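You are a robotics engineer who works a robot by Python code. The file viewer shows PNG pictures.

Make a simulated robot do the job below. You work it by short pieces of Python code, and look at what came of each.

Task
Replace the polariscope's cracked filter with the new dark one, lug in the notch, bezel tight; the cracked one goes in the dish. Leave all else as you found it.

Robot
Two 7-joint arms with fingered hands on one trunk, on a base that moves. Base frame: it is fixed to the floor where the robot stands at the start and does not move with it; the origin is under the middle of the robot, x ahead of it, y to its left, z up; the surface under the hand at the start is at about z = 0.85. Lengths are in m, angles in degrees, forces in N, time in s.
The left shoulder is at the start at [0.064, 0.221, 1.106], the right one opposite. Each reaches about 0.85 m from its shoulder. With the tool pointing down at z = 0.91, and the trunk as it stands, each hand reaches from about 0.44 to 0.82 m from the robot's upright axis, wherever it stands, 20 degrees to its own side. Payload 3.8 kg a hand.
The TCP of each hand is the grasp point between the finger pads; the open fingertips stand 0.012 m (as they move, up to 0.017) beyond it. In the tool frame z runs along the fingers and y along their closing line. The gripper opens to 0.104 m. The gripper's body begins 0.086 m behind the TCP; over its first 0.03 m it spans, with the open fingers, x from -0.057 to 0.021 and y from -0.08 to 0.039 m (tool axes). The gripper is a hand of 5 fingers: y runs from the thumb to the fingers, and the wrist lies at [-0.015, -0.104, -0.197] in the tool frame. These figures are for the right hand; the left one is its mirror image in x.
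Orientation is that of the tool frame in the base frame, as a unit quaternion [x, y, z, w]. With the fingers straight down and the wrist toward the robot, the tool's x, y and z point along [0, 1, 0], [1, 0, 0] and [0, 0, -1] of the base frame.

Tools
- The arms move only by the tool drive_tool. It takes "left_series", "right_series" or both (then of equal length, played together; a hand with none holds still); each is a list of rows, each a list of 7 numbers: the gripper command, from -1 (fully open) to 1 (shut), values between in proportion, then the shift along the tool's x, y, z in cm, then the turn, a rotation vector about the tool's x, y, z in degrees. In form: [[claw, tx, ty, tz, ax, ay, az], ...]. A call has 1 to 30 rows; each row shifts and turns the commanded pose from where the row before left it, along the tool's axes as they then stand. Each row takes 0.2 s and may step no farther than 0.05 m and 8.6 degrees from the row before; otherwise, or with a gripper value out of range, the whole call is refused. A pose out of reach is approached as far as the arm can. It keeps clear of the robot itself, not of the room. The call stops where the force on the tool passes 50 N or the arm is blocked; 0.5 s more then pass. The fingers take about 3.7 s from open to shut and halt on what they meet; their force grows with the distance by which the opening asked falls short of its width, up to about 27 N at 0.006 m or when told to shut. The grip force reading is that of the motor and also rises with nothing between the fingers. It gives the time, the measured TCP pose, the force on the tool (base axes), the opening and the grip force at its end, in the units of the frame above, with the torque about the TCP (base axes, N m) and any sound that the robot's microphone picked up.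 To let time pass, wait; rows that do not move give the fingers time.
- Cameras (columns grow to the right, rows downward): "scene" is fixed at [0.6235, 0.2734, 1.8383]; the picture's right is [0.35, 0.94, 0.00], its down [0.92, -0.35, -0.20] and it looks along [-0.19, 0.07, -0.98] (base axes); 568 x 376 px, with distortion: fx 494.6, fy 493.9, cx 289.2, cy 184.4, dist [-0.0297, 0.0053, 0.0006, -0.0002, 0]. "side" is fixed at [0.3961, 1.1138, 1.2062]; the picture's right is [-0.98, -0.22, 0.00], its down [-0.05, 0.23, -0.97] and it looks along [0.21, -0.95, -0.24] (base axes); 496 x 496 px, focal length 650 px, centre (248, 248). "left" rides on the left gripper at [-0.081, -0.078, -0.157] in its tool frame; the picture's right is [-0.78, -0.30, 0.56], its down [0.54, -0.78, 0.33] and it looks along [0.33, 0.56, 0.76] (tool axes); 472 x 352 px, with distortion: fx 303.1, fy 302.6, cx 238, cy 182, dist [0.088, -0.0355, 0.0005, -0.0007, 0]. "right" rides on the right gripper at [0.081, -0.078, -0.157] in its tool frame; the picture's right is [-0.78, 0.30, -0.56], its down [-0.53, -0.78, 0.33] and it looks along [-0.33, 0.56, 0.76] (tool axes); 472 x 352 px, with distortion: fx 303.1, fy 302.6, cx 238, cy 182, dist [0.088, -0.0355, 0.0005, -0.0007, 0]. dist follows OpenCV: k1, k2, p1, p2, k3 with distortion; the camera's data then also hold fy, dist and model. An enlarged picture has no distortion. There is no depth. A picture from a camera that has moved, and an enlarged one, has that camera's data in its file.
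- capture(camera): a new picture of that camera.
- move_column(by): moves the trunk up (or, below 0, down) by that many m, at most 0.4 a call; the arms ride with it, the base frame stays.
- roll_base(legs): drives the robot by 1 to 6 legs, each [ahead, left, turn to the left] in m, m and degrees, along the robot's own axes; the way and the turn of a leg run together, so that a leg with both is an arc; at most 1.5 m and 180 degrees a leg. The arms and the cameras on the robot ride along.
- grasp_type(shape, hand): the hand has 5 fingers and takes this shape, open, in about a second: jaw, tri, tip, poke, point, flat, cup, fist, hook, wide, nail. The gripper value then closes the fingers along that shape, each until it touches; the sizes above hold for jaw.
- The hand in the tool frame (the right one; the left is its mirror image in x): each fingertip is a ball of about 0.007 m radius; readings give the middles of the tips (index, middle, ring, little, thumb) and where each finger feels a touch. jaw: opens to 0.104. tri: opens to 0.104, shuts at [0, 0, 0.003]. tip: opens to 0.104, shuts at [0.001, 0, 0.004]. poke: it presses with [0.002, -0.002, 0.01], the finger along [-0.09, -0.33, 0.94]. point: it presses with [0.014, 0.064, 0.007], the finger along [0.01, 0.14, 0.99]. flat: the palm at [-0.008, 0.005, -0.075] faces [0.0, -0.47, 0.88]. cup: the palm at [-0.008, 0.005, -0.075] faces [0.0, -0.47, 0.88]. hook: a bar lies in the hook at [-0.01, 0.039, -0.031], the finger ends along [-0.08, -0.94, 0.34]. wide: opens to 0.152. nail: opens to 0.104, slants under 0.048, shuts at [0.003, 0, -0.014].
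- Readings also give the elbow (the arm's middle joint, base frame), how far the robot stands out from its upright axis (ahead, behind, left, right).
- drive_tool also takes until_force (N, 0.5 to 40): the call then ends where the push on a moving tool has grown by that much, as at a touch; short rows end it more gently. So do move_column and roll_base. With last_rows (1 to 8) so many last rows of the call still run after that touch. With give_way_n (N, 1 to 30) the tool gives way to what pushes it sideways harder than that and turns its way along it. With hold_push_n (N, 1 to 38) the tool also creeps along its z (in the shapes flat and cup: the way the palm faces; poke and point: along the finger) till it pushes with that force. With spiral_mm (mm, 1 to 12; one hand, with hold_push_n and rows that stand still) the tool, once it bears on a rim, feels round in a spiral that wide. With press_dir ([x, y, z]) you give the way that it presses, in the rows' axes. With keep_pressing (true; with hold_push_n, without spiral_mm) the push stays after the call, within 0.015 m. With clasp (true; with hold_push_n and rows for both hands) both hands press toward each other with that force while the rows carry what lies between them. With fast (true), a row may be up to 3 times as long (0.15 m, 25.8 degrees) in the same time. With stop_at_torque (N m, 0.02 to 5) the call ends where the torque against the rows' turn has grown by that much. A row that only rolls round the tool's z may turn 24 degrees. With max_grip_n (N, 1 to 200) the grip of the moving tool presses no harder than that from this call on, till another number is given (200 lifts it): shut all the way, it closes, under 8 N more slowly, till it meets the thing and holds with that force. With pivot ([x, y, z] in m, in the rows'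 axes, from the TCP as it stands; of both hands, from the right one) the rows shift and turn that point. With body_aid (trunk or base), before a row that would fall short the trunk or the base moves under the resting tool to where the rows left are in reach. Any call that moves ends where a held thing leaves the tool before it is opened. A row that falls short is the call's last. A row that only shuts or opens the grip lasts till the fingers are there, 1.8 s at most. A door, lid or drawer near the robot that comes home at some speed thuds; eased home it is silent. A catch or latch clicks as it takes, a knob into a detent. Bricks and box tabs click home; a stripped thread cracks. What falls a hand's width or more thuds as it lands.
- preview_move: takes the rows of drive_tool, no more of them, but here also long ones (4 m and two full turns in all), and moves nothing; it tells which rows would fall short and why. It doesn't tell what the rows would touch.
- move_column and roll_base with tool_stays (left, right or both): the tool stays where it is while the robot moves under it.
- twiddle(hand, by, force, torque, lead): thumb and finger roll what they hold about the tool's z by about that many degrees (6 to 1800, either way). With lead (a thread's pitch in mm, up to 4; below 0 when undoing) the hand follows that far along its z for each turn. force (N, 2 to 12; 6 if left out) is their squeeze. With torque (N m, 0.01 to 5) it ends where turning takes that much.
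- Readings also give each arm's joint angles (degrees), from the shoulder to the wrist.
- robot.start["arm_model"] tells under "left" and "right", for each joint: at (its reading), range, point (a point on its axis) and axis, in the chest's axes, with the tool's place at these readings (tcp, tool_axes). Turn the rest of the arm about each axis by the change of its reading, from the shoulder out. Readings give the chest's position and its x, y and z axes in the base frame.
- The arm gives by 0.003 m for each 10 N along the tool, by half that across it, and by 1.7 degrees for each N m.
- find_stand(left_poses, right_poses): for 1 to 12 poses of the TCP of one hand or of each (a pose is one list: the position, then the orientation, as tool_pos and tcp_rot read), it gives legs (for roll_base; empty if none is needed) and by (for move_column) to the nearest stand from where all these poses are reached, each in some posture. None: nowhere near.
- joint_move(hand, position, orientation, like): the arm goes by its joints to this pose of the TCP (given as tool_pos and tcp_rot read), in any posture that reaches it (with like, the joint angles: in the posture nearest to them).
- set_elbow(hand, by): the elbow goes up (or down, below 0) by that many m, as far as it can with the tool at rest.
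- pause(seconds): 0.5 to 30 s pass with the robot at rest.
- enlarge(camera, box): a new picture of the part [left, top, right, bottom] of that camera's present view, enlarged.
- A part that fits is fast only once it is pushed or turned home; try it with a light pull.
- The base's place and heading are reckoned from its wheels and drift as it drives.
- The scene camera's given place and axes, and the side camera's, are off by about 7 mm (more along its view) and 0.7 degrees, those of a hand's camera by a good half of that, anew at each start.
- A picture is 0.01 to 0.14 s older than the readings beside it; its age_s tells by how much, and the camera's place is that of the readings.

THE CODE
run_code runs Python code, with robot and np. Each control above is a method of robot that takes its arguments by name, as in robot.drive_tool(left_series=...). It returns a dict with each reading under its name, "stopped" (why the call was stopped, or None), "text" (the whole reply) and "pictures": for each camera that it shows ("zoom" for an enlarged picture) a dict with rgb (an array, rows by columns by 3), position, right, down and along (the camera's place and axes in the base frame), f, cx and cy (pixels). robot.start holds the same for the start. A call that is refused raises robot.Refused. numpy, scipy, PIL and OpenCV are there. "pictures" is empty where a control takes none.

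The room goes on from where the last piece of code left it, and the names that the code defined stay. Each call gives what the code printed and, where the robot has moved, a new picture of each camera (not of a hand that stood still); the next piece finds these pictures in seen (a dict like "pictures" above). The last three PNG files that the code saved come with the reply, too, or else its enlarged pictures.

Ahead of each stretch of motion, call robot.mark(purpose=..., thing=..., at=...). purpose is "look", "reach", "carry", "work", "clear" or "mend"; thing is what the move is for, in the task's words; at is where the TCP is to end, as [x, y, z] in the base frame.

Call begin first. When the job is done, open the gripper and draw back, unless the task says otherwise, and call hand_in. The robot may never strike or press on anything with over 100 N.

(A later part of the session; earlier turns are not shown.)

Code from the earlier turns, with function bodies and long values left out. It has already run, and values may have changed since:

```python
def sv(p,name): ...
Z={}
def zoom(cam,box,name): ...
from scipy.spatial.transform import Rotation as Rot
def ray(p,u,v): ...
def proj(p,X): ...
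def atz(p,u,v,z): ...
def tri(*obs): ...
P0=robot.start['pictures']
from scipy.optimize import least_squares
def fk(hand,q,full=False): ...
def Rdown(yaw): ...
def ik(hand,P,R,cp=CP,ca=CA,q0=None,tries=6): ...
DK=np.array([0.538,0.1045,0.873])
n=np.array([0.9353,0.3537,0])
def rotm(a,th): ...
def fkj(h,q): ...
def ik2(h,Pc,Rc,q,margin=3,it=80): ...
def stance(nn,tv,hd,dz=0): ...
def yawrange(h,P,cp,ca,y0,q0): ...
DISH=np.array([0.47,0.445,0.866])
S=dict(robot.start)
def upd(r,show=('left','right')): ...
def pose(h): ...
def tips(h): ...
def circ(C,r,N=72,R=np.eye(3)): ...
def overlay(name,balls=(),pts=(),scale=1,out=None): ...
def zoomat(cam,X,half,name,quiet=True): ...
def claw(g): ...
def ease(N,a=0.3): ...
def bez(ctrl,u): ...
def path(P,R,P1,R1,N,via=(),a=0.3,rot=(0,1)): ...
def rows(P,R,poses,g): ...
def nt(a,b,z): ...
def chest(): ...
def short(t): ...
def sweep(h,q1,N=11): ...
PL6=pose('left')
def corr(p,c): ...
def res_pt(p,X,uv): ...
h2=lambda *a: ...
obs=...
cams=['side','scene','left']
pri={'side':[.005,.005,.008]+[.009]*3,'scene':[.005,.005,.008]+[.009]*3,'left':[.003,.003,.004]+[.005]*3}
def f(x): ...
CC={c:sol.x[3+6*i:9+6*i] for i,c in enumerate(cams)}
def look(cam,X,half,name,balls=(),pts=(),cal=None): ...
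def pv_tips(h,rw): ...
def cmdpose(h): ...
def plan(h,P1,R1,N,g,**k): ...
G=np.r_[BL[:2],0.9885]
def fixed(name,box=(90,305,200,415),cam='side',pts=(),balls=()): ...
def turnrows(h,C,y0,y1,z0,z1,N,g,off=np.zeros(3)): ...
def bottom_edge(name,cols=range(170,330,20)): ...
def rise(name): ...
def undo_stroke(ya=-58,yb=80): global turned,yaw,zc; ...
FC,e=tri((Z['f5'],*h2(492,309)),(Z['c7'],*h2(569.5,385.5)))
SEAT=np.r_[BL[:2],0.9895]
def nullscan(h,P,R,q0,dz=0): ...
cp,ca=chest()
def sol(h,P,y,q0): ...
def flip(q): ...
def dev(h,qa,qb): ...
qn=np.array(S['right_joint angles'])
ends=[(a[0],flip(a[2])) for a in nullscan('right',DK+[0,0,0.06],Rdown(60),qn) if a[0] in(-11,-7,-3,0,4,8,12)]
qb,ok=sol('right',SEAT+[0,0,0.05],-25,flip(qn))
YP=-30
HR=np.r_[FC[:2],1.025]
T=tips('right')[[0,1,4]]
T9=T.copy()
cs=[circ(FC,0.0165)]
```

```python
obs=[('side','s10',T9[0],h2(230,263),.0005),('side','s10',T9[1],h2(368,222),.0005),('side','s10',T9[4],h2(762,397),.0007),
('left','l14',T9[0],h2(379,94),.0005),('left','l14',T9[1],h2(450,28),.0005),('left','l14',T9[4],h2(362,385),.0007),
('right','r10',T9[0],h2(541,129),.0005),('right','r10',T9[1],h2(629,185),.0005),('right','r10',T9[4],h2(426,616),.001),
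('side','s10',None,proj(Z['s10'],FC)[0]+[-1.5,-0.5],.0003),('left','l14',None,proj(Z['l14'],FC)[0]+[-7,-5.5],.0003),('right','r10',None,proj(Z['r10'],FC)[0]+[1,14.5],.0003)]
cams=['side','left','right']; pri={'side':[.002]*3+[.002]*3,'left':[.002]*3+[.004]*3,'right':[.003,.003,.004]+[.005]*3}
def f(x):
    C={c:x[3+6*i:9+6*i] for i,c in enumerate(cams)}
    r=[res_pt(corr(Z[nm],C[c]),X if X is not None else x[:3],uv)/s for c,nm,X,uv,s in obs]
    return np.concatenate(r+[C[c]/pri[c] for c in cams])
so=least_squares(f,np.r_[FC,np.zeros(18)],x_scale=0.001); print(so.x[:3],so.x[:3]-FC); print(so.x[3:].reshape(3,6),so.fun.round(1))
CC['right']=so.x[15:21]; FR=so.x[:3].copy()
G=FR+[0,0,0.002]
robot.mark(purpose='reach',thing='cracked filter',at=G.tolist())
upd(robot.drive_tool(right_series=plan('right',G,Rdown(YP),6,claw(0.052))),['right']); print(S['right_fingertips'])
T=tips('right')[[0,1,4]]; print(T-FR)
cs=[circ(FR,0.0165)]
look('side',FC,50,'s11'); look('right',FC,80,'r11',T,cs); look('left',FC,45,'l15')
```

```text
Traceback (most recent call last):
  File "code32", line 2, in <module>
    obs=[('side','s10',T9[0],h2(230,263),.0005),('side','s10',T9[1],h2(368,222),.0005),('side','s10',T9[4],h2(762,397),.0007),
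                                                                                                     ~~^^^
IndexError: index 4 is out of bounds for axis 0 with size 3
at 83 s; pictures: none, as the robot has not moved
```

```python
obs=[('side','s10',T9[0],h2(230,263),.0005),('side','s10',T9[1],h2(368,222),.0005),('side','s10',T9[2],h2(762,397),.0007),
('left','l14',T9[0],h2(379,94),.0005),('left','l14',T9[1],h2(450,28),.0005),('left','l14',T9[2],h2(362,385),.0007),
('right','r10',T9[0],h2(541,129),.0005),('right','r10',T9[1],h2(629,185),.0005),('right','r10',T9[2],h2(426,616),.001),
('side','s10',None,proj(Z['s10'],FC)[0]+[-1.5,-0.5],.0003),('left','l14',None,proj(Z['l14'],FC)[0]+[-7,-5.5],.0003),('right','r10',None,proj(Z['r10'],FC)[0]+[1,14.5],.0003)]
cams=['side','left','right']; pri={'side':[.002]*3+[.002]*3,'left':[.002]*3+[.004]*3,'right':[.003,.003,.004]+[.005]*3}
def f(x):
    C={c:x[3+6*i:9+6*i] for i,c in enumerate(cams)}
    r=[res_pt(corr(Z[nm],C[c]),X if X is not None else x[:3],uv)/s for c,nm,X,uv,s in obs]
    return np.concatenate(r+[C[c]/pri[c] for c in cams])
so=least_squares(f,np.r_[FC,np.zeros(18)],x_scale=0.001); print(so.x[:3],so.x[:3]-FC); print(so.x[3:].reshape(3,6),so.fun.round(1))
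CC['right']=so.x[15:21]; FR=so.x[:3].copy()
assert np.linalg.norm(FR-FC)<0.004
G=FR+[0,0,0.002]
robot.mark(purpose='reach',thing='cracked filter',at=G.tolist())
upd(robot.drive_tool(right_series=plan('right',G,Rdown(YP),6,claw(0.053))),['right']); print(S['right_fingertips'])
T=tips('right')[[0,1,4]]; print(T-FR)
cs=[circ(FR,0.0165)]
look('side',FC,50,'s11'); look('right',FC,80,'r11',T,cs); look('left',FC,45,'l15')
```

```text
[0.6051 0.6077 0.9913] [0.0008 0.0002 0.0019]
[[-0.0006 -0.0011  0.0002  0.0005 -0.0005 -0.0004]
 [ 0.0005  0.0006 -0.0009 -0.     -0.0001  0.0008]
 [ 0.0002 -0.0041  0.0021  0.0036  0.0003  0.0026]] [-1.1  0.4 -0.1  0.9  0.1 -0.  -0.3 -1.  -0.  -0.  -0.3 -0.4  0.5 -0.1 -0.2  0.8 -0.1  1.1  0.6 -0.8  0.3  0.8 -0.2 -0.9 -0.3 -0.6  0.1  0.3 -0.3
 -0.2  0.3  0.3 -0.5 -0.  -0.   0.2  0.1 -1.4  0.5  0.7  0.1  0.5]
right max step cm 0.67 deg 0.02
t 84.5 stopped: None
  right pos [0.6052, 0.6073, 0.9927] yaw -30.0 z [-0.003  0.001 -1.   ] F [0.6, 0.3, 0.3] M [0.0, 0.03, 0.0] gap 0.0525 grip 0.1 q [112.7, -10.4, -95.5, 40.4, -113.2, 100.0, -83.2]
   left_touch : [[-0.0082, 0.0275, 0.0046], [0.0071, 0.0275, 0.005], None, None, [0.0003, -0.0308, 0.0033]]
   right joints allow a turn about the tool's z of : [10.0, -90.0]
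[[0.0087, 0.0328, 0.0043], [-0.0092, 0.0331, 0.0035], [-0.0253, -0.0076, -0.0554], [-0.0367, -0.0083, -0.0616], [-0.0003, -0.0337, 0.0032]]
[[ 0.0328 -0.0093 -0.003 ]
 [ 0.0241 -0.0249 -0.0022]
 [-0.0293  0.0162 -0.0017]]
at 84 s; pictures: scene, right, side, s11.png, r11.png, l15.png
```

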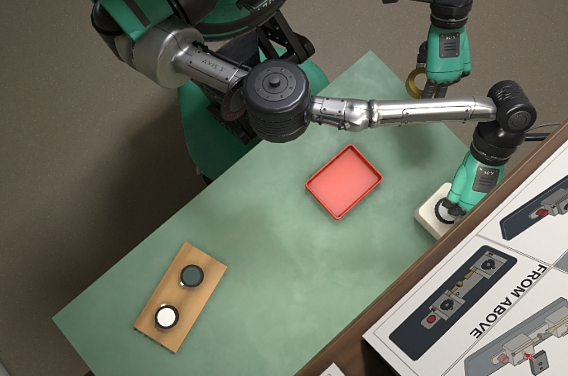

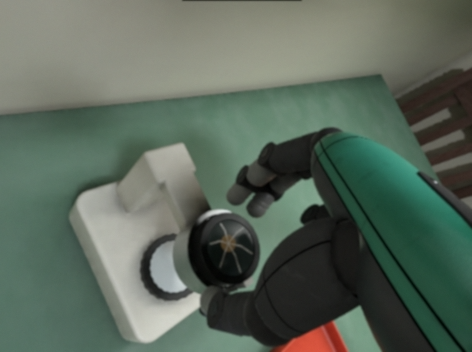

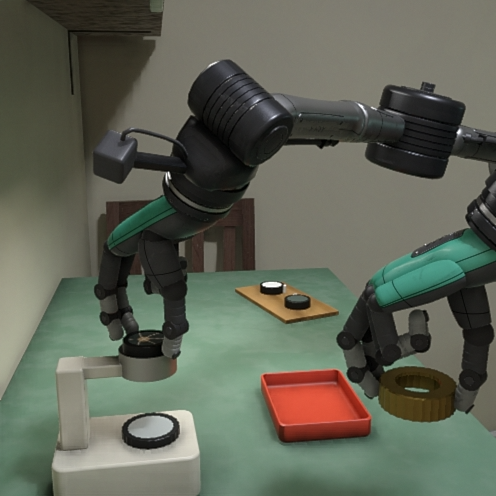

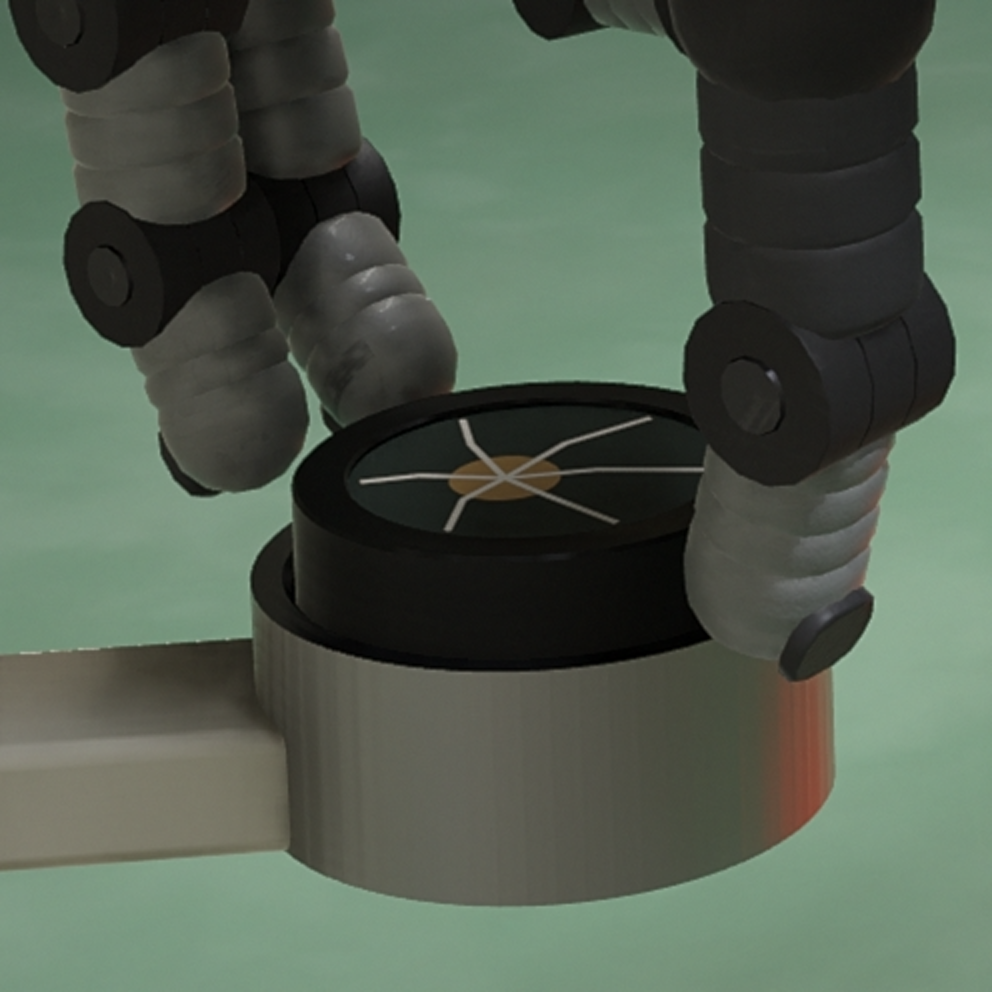

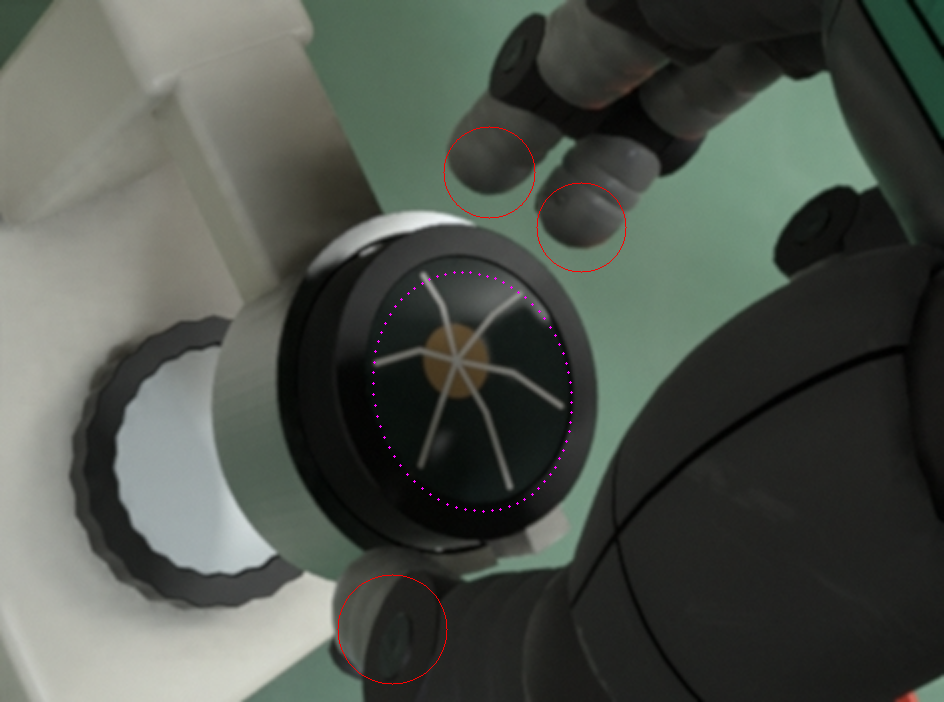

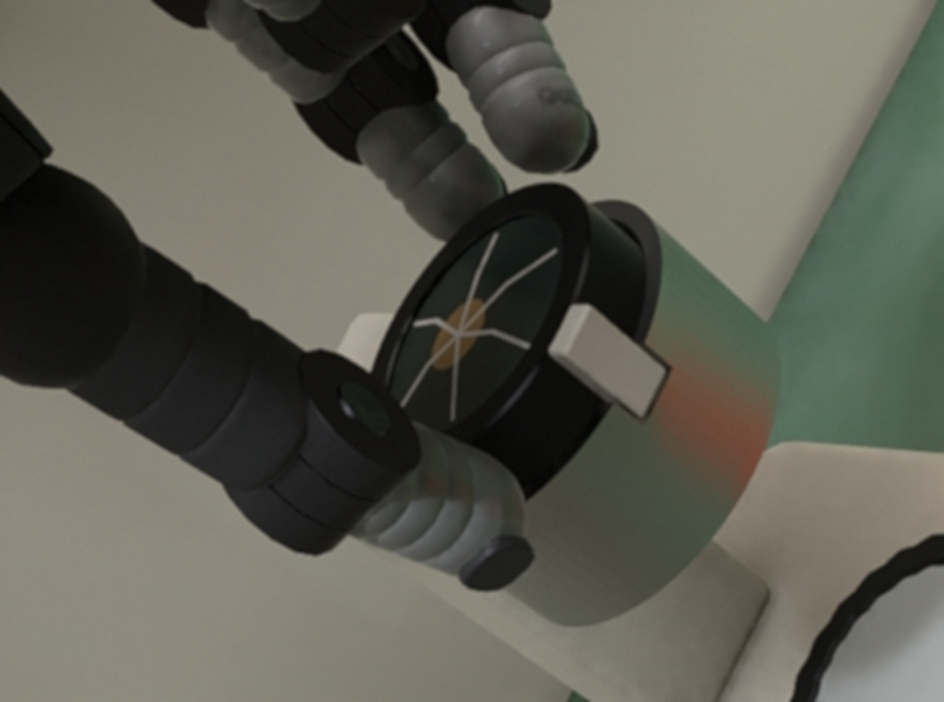

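```python
r=robot.capture(camera='right'); print(r.keys()); print(r['text'][:600])
def cam2tool(h,p0=None):
    p=P0[h]; P=np.array(robot.start[h+'_tool_pos']); R=Rot.from_quat(robot.start[h+'_tcp_rot']).as_matrix()
    return R.T@(p['position']-P),R.T@np.array([p['right'],p['down'],p['along']]).T
CT={h:cam2tool(h) for h in('left','right')}; print(CT)
def toolfrom(h,p):
    R=np.array([p['right'],p['down'],p['along']]).T@CT[h][1].T; return p['position']-R@CT[h][0],R
for k in('r10_raw','r11_raw'): print(k,toolfrom('right',Z[k]))
print(toolfrom('left',Z['l6']),PL6)
```

```text
dict_keys(['stopped', 'text', 'taken', 'pictures'])
taken
{'left': (array([-0.0825, -0.0781, -0.1569]), array([[-0.7757,  0.5355,  0.334 ],
       [-0.2968, -0.7765,  0.5558],
       [ 0.5569,  0.332 ,  0.7613]])), 'right': (array([ 0.0827, -0.0785, -0.1577]), array([[-0.7761, -0.535 , -0.3337],
       [ 0.2978, -0.7775,  0.5539],
       [-0.5558,  0.3307,  0.7627]]))}
r10_raw (array([0.6051, 0.6042, 1.0242]), array([[ 0.499 ,  0.8667, -0.0014],
       [ 0.8666, -0.499 , -0.0003],
       [-0.0009, -0.001 , -0.9999]]))
r11_raw (array([0.6065, 0.6048, 0.9928]), array([[ 0.4991,  0.8666, -0.0013],
       [ 0.8665, -0.4993,  0.0016],
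       [ 0.0008, -0.0017, -1.    ]]))
(array([0.5982, 0.6087, 1.0593]), array([[ 0.7048,  0.7095, -0.0026],
       [ 0.7095, -0.7048, -0.0031],
       [-0.0042,  0.0003, -1.    ]])) (array([0.5979, 0.6085, 1.0587]), array([[ 0.7068,  0.7075, -0.0037],
       [ 0.7075, -0.7068, -0.0015],
       [-0.0037, -0.0015, -1.    ]]))
at 84 s; pictures: none, as the robot has not moved
```

```python
def intool(p,P,R):
    q=dict(p); q['position']=R.T@(p['position']-P)
    for k in('right','down','along'): q[k]=R.T@np.array(p[k])
    return q
HC={'left':intool(corr(Z['l6'],CC['left']),*PL6)}
Rn=Rot.from_matrix(np.array([[-0.7757,0.2968,-0.5569],[-0.5355,-0.7765,0.332],[-0.334,0.5558,0.7613]]).T).as_matrix()
HC['right']=dict(position=np.array([0.081,-0.078,-0.157]),right=Rn[:,0],down=Rn[:,1],along=Rn[:,2])
def hc(h,p):
    q=dict(p); q.update({k:HC[h][k] for k in('position','right','down','along')}); return q
t10=np.array([[0.0084,0.0365,0.0037],[-0.0092,0.0364,0.0038],[0.0002,-0.0367,0.0027]]); t11=np.array(S['right_fingertips'])[[0,1,4]]
Pc,Rc=cmdpose('right'); print(Pc)
dz=Rdown(YP).T@(Pc-HR)
W={'s11':intool(Z['s11'],Pc,Rc),'l15':intool(Z['l15'],Pc,Rc),'r10':hc('right',Z['r10_raw']),'r11':hc('right',Z['r11_raw'])}
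obs=[('side','s11',t11[0],h2(235,418),.0005),('side','s11',t11[1],h2(384,355),.0005),('side','s11',t11[2],h2(768,578),.0007),
('left','l15',t11[0],h2(453,190),.0007),('left','l15',t11[1],h2(538,120),.0005),('left','l15',t11[2],h2(465,510),.0007),
('right','r10',t10[0],h2(541,129),.0005),('right','r10',t10[1],h2(629,185),.0005),('right','r10',t10[2],h2(426,616),.001),
('right','r11',t11[0],h2(490,151),.0005),('right','r11',t11[1],h2(580,205),.0005),('right','r11',t11[2],h2(386,606),.001),
('side','s11',None,h2(540,470),.0003),('left','l15',None,h2(478,326),.0003),('right','r11',None,h2(473,377),.0003)]
def f(x):
    C={c:x[3+6*i:9+6*i] for i,c in enumerate(cams)}
    r=[res_pt(corr(W[nm],C[c]),X if X is not None else x[:3],uv)/s for c,nm,X,uv,s in obs]
    r.append(res_pt(corr(W['r10'],C['right']),x[:3]+dz,h2(409.7,409.3))/0.0007)
    return np.concatenate(r+[C[c]/pri[c] for c in cams])
so=least_squares(f,np.zeros(21),x_scale=0.001); print(so.x[:3]); print(so.x[3:].reshape(3,6),so.fun.round(1))
HC['right']=corr(HC['right'],so.x[15:21]); FT=so.x[:3].copy(); print(Pc+Rc@FT)
```

```text
[0.6055 0.6073 0.994 ]
[-0.0006 -0.0016  0.0028]
[[ 0.0003 -0.0013 -0.0002  0.0004 -0.0003 -0.0003]
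 [ 0.0003 -0.0001  0.0004 -0.0007  0.0007 -0.0002]
 [ 0.0008 -0.0026  0.0023  0.0031  0.0012  0.0019]] [-1.3  0.2 -0.2  0.7  0.8 -1.2  0.2  0.9 -0.2 -0.2  0.2 -0.4  0.9 -0.6  0.2  0.3  0.1  0.7 -0.7 -0.  -0.1  0.6  0.6 -0.3  0.6 -0.1 -0.  -0.1 -0.6
  0.5  0.3 -2.1  0.2 -0.6 -0.1  0.2 -0.1 -0.1  0.2 -0.1  0.2 -0.2  0.2 -0.   0.3 -0.9  0.6  0.6  0.2  0.4]
[0.6038 0.6076 0.9912]
at 84 s; pictures: scene, side
```

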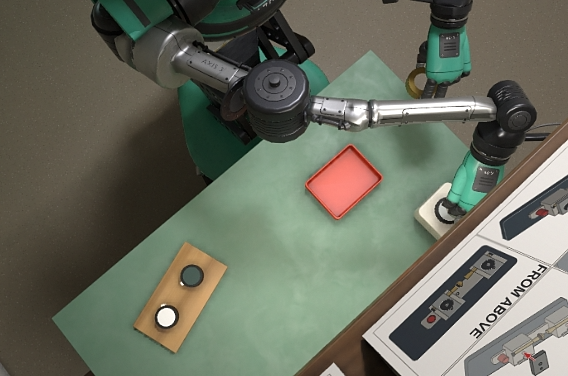

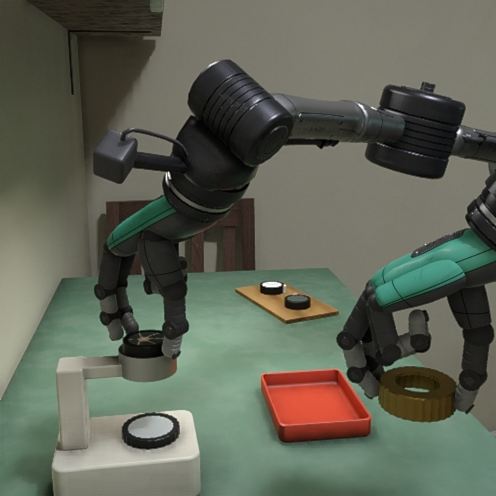

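```python
upd(robot.drive_tool(right_series=[[claw(0.049),-0.04,-0.18,0.19,0,0,0],[1,0,0,0,0,0,0]],max_grip_n=8),['right']); print(S['right_fingertips'])
look('side',FC,50,'s12'); fixed('rb0',(130,165,310,315),'right'); look('left',FC,45,'l16')
```

```text
t 86.3 stopped: None
  right pos [0.6042, 0.6075, 0.992] yaw -30.0 z [ 0.  0. -1.] F [1.0, -1.7, 2.0] M [-0.01, -0.04, 0.0] gap 0.0387 grip 8.1 q [112.6, -10.1, -95.6, 41.2, -113.3, 100.1, -82.7]
   left_touch : [[-0.0082, 0.0276, 0.004], [0.0078, 0.0271, 0.0037], None, None, [0.0006, -0.0307, 0.0034]]
   right_touch : [[0.0085, 0.022, 0.0055], [-0.0042, 0.0236, 0.0109], None, None, [0.0008, -0.022, 0.0028]]
   right joints allow a turn about the tool's z of : [10.0, -90.0]
[[0.009, 0.026, 0.0037], [-0.0086, 0.0275, 0.0043], [-0.0247, -0.0079, -0.0607], [-0.0365, -0.0062, -0.0672], [-0.001, -0.0276, 0.002]]
at 86 s; pictures: scene, right, side, s12.png, rb0.png, l16.png
```

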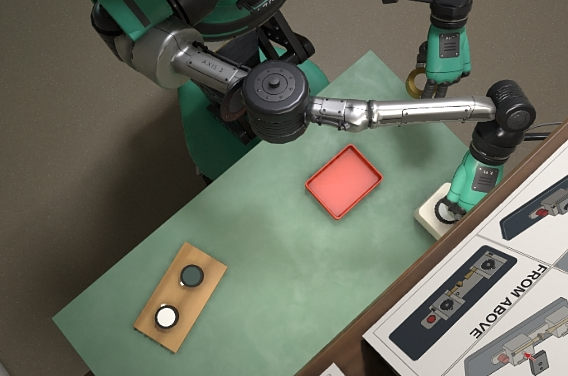

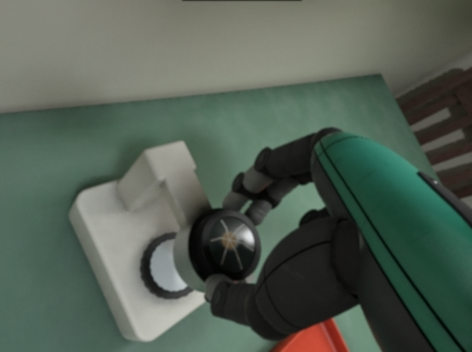

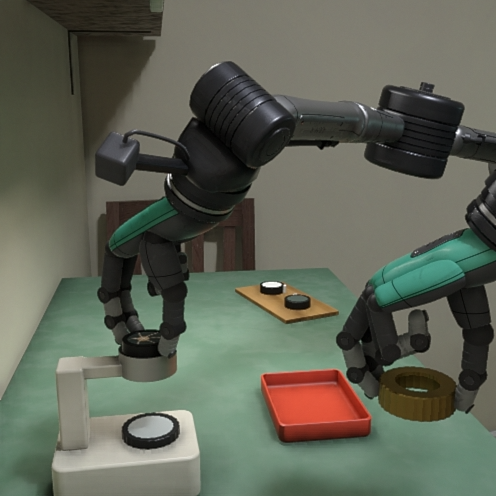

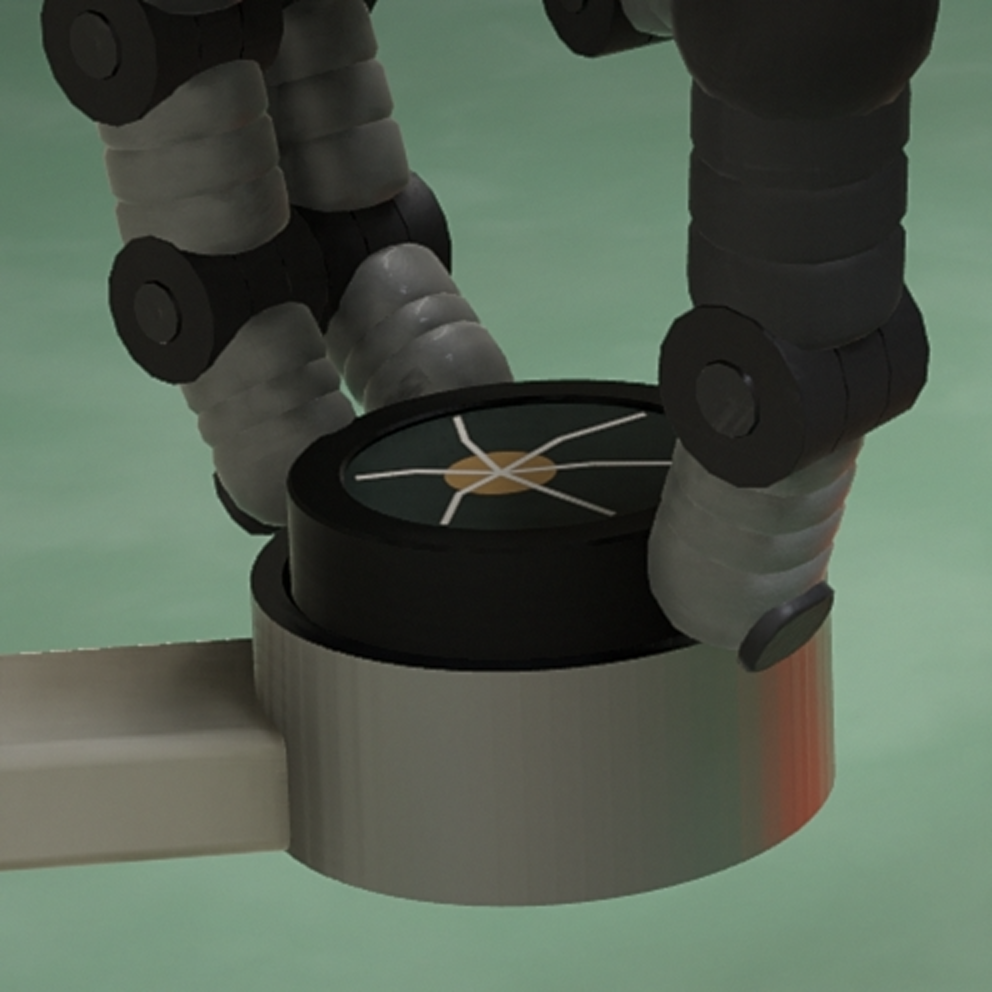

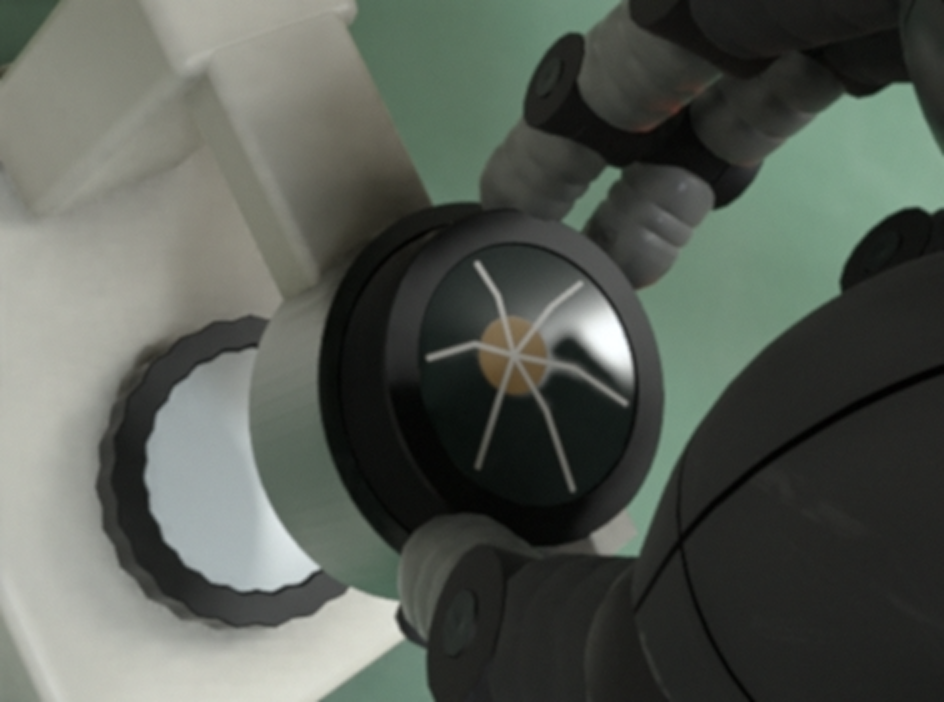

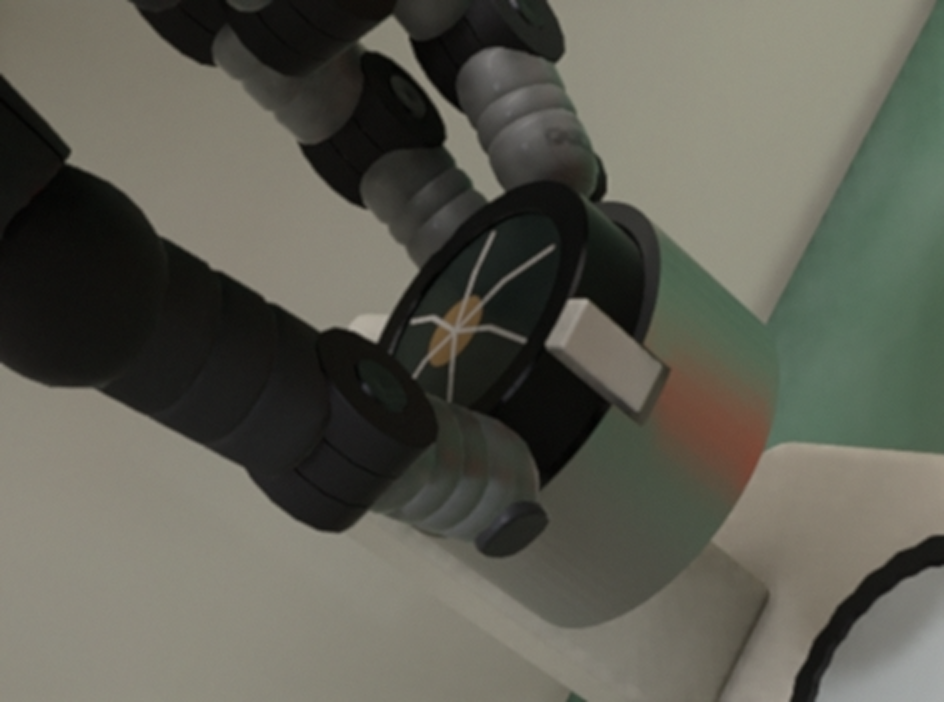

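```python
PG=(Pc+Rc@np.array([-0.0004,-0.0018,0.0019]),Rc)
robot.mark(purpose='carry',thing='cracked filter',at=[0.475,0.44,0.87])
upd(robot.drive_tool(right_series=[[1,0,0,-d,0,0,0] for d in(0.05,0.08,0.12,0.25,0.5,0.5)],until_force=8),['right']); print(S['right_fingertips'])
look('side',FC,50,'s13'); fixed('rb1',(130,165,310,315),'right'); look('left',FC,45,'l17')
```

```text
t 88.1 stopped: None
  right pos [0.6026, 0.6087, 1.0049] yaw -30.0 z [-0.003  0.001 -1.   ] F [-0.1, -0.5, -0.6] M [0.01, 0.04, 0.01] gap 0.0379 grip 7.8 q [113.9, -11.0, -95.1, 39.5, -112.8, 100.8, -84.0]
   left_touch : [[-0.0079, 0.0277, 0.0032], [0.0085, 0.0283, 0.0041], None, None, [0.0002, -0.0306, 0.0032]]
   right_touch : [[0.0067, 0.0208, 0.0041], [-0.0061, 0.0203, 0.0025], None, None, [0.0008, -0.023, 0.0029]]
   right joints allow a turn about the tool's z of : [10.0, -90.0]
[[0.0087, 0.0253, 0.0031], [-0.0087, 0.0246, 0.0029], [-0.0257, -0.0053, -0.0646], [-0.0371, -0.0064, -0.0707], [-0.0001, -0.0282, 0.0026]]
at 88 s; pictures: scene, right, side, s13.png, rb1.png, l17.png
```

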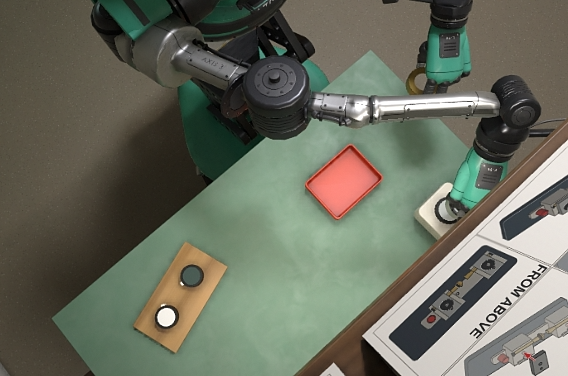

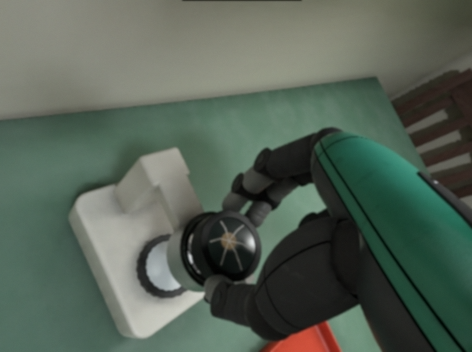

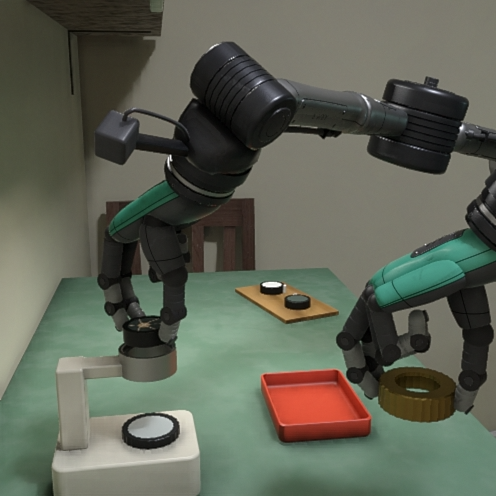

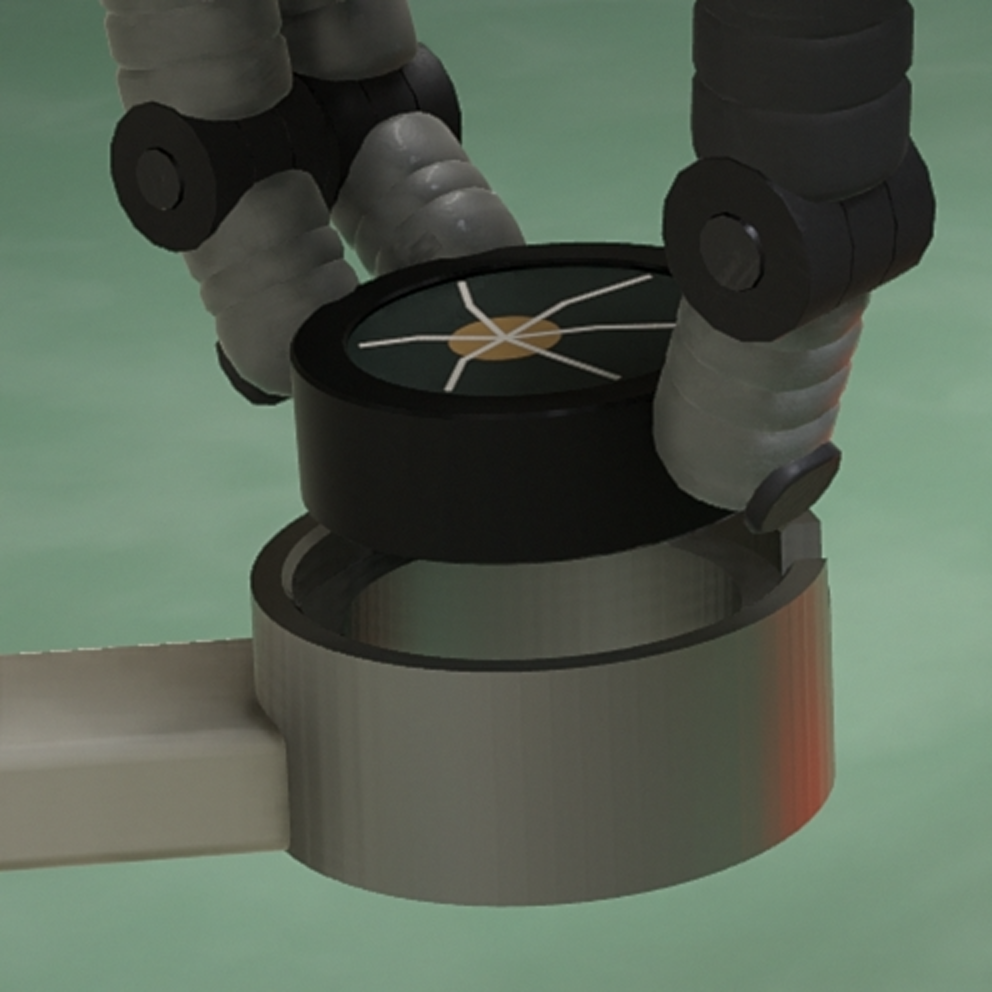

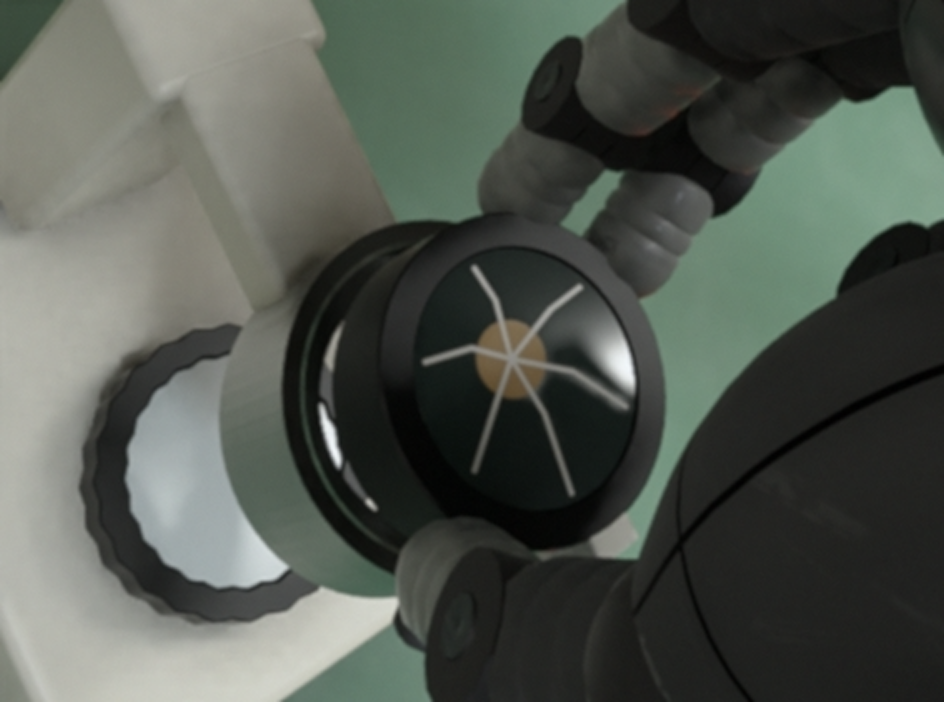

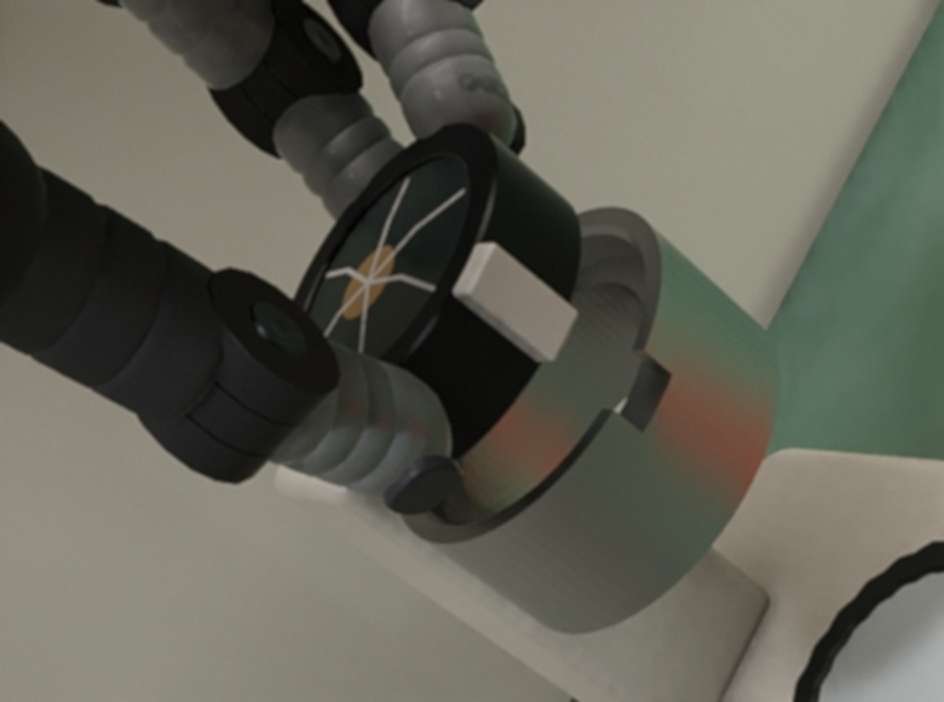

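```python
sc=corr(P0['scene'],CC['scene']); sd=corr(P0['side'],CC['side'])
cs_=[tri((sc,*a),(sd,*b)) for a,b in zip([(305,185),(351,144),(383,177),(337,220)],[(339,370),(372,420),(279,427),(262,374)])]; print(cs_)
DC=np.mean([c[0] for c in cs_],0); print(DC)
YG=58
D1=np.r_[DC[:2],0.877]-0.003*n
rr=plan('right',D1,Rdown(YG),17,1,via=[nt(0.74,0.34,1.04),D1+[0,0,0.16],D1+[0,0,0.08]],rot=(0,0.92))
t=short(robot.preview_move(right_series=rr+[[1,0,0,2,0,0,0]])['text']); print(t)
assert 'short' not in t[0]
robot.mark(purpose='carry',thing='cracked filter',at=(D1-[0,0,0.011]).tolist())
r=upd(robot.drive_tool(right_series=rr),['right'])
if not r['stopped']:
    upd(robot.drive_tool(right_series=[[1,0,0,0.2,0,0,0]]*9,until_force=2),['right'])
look('side',D1,70,'s14')
```

```text
[(array([0.4527, 0.3698, 0.8686]), [0.0002, 0.0002]), (array([0.4074, 0.4883, 0.8693]), [0.0002, 0.0002]), (array([0.4968, 0.5226, 0.8694]), [0.0029, 0.0029]), (array([0.5418, 0.4031, 0.8695]), [0.0004, 0.0004])]
[0.4747 0.4459 0.8692]
right max step cm 2.33 deg 7.20
['every row is in reach']
t 91.9 stopped: None
  right pos [0.4721, 0.4449, 0.8767] yaw 58.0 z [ 0.002 -0.001 -1.   ] F [0.1, 1.0, -1.3] M [0.02, 0.02, 0.0] gap 0.0392 grip 7.7 q [100.2, 57.0, -95.2, 126.3, -116.7, 55.3, -139.7]
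   left_touch : [[-0.0076, 0.0278, 0.004], [0.0084, 0.0273, 0.0037], None, None, [0.0003, -0.0315, 0.0022]]
   right_touch : [[0.0077, 0.0205, 0.0047], [-0.0078, 0.0198, 0.0027], None, None, [0.0006, -0.0219, 0.0026]]
   right joints allow a turn about the tool's z of : [330.0, -20.0]
t 93.7 stopped: stopped in row 7 (right hand): the force on the tool changed by as much as was asked; the commanded pose now lies on the row's line, as far along as the tool got
  right pos [0.4713, 0.4443, 0.868] yaw 58.0 z [ 0.004 -0.001 -1.   ] F [-0.4, 0.1, 1.8] M [0.02, -0.02, 0.0] gap 0.0381 grip 8.3 q [99.2, 57.0, -95.7, 126.1, -118.2, 54.6, -139.3]
   left_touch : [[-0.008, 0.028, 0.0039], [0.0075, 0.0269, 0.0034], None, None, [-0.0006, -0.0306, 0.0034]]
   right_touch : [[0.0065, 0.0211, 0.0033], [-0.0073, 0.0199, 0.0035], None, None, [0.0012, -0.022, 0.0037]]
   right joints allow a turn about the tool's z of : [330.0, -20.0]
   stopped in row 7 (right hand) : the force on the tool changed by as much as was asked; the commanded pose now lies on the row's line, as far along as the tool got
at 94 s; pictures: scene, right, side, s14.png
```

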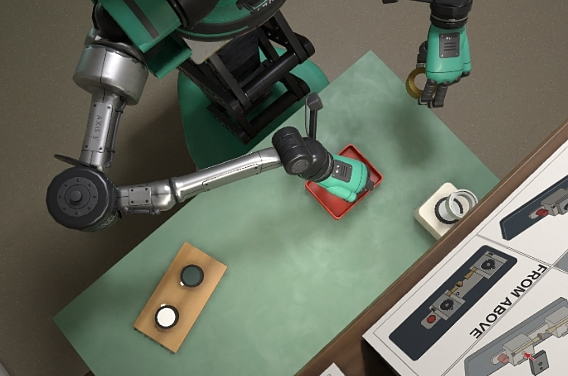

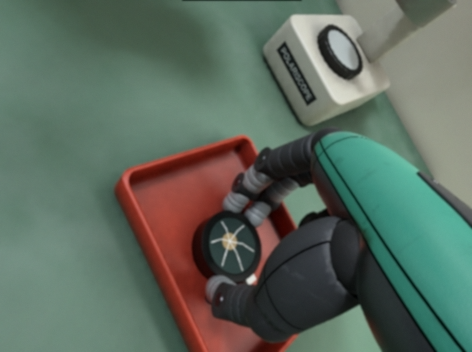

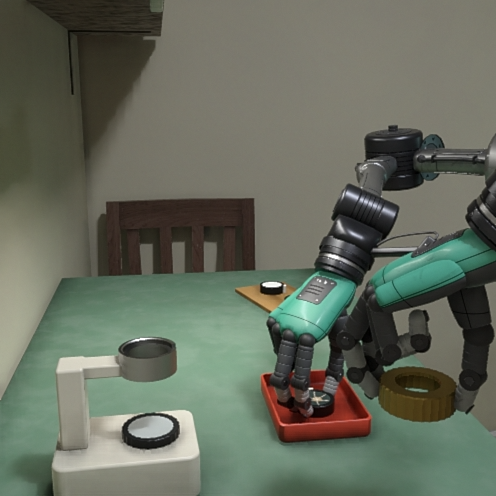

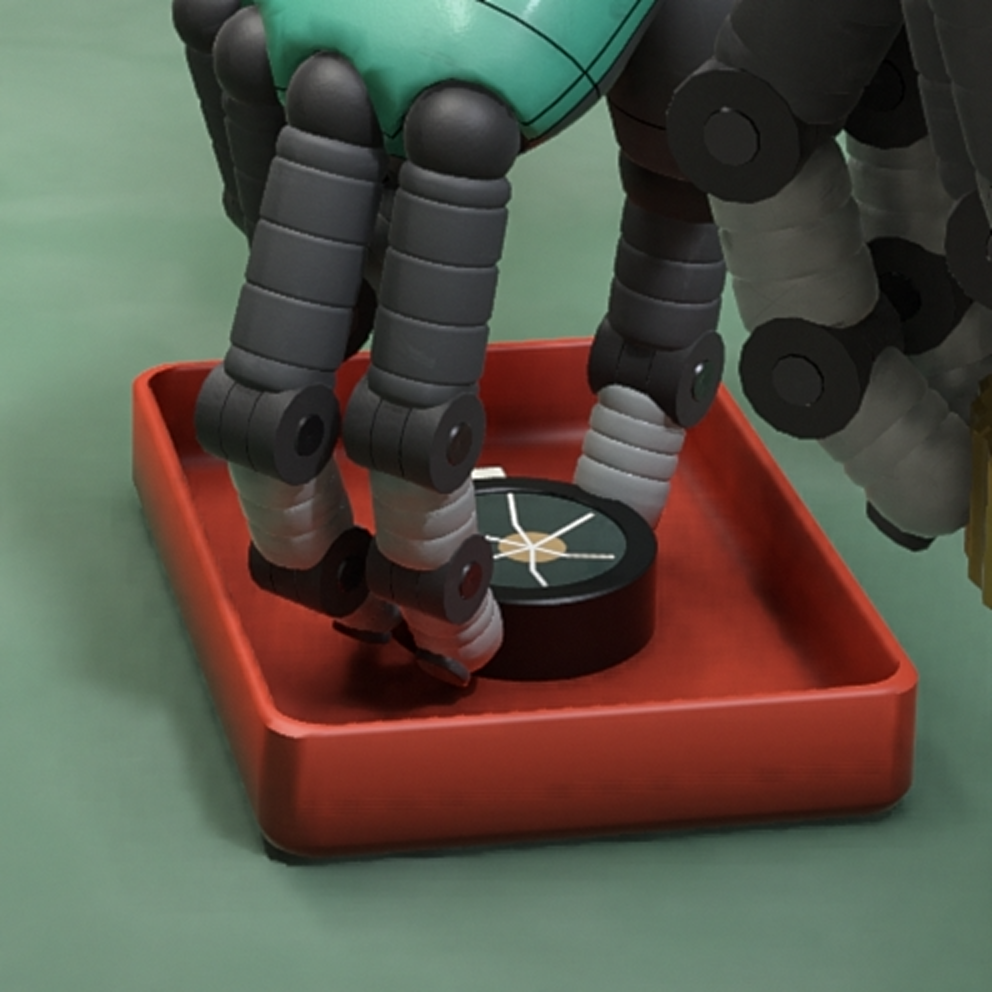

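```python
fixed('f6',(105,312,190,397)); fixed('c8',(420,172,510,232),'scene'); look('left',FC,35,'l18')
robot.mark(purpose='clear',thing='cracked filter',at=[0.472,0.445,0.92])
g=claw(0.049)
r=upd(robot.drive_tool(right_series=[[g,0,0,0,0,0,0]]+[[c,0,0,-d,0,0,0] for c,d in zip((g,g,g,claw(0.056),claw(0.056)),(0.5,1.3,1.6,1.3,0.5))]),['right'])
assert not r['stopped']
DK2,e=tri((corr(Z['s2'],CC['side']),299.5,263),(corr(Z['c2'],CC['scene']),305,112)); print(DK2,e)
hd=S['robot x, y, heading'][2]; d=Rot.from_euler('z',-hd,degrees=True).apply(DK2-pose('right')[0]); print(d)
robot.mark(purpose='reach',thing='new dark filter',at=DK2.tolist())
upd(robot.roll_base(legs=[[float(d[0]),float(d[1]),0]])); print(S['robot x, y, heading'],S['right_fingertips'])
T=tips('right')[[0,1,4]]
look('side',DK2+[0,0,0.02],45,'s15',T); look('scene',DK2,35,'c9',T); look('right',DK2,70,'r12',T)
```

```text
t 96.2 stopped: None
  right pos [0.4719, 0.4448, 0.9213] yaw 58.0 z [ 0.002 -0.001 -1.   ] F [0.5, -1.4, 0.5] M [0.02, 0.0, 0.01] gap 0.0546 grip 0.0 q [104.0, 57.4, -91.0, 126.7, -109.5, 59.7, -141.9]
   left_touch : [[-0.0084, 0.0268, 0.0038], [0.0079, 0.0263, 0.0039], None, None, [0.0009, -0.0312, 0.0041]]
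   right joints allow a turn about the tool's z of : [340.0, -20.0]
[0.5432 0.0998 0.8678] [0.0018, 0.0018]
[-0.0577 -0.3475 -0.0535]
t 99.2 stopped: None
  left pos [0.438, 0.2874, 0.9784] yaw -15.0 z [ 0.002  0.001 -1.   ] F [-0.1, 0.7, -1.7] M [0.04, -0.02, -0.02] gap 0.0507 grip 14.1 q [103.2, 69.2, -78.4, 132.6, 81.9, -67.1, 30.7]
  right pos [0.5378, 0.0993, 0.9201] yaw 58.2 z [-0.001 -0.002 -1.   ] F [0.4, 0.5, 0.3] M [0.01, 0.02, 0.01] gap 0.0546 grip 0.0 q [103.9, 57.4, -91.0, 126.7, -109.5, 59.7, -141.9]
   left_touch : [[-0.0071, 0.0281, 0.0039], [0.0084, 0.0272, 0.0042], None, None, [0.0007, -0.0314, 0.0036]]
[0.0758, 0.0056, 21.0] [[0.0094, 0.0351, 0.0043], [-0.0084, 0.0352, 0.0046], [-0.0246, -0.0071, -0.0548], [-0.0367, -0.0077, -0.0618], [0.0006, -0.0356, 0.0029]]
at 99 s; pictures: scene, right, left, side, s15.png, c9.png, r12.png
```

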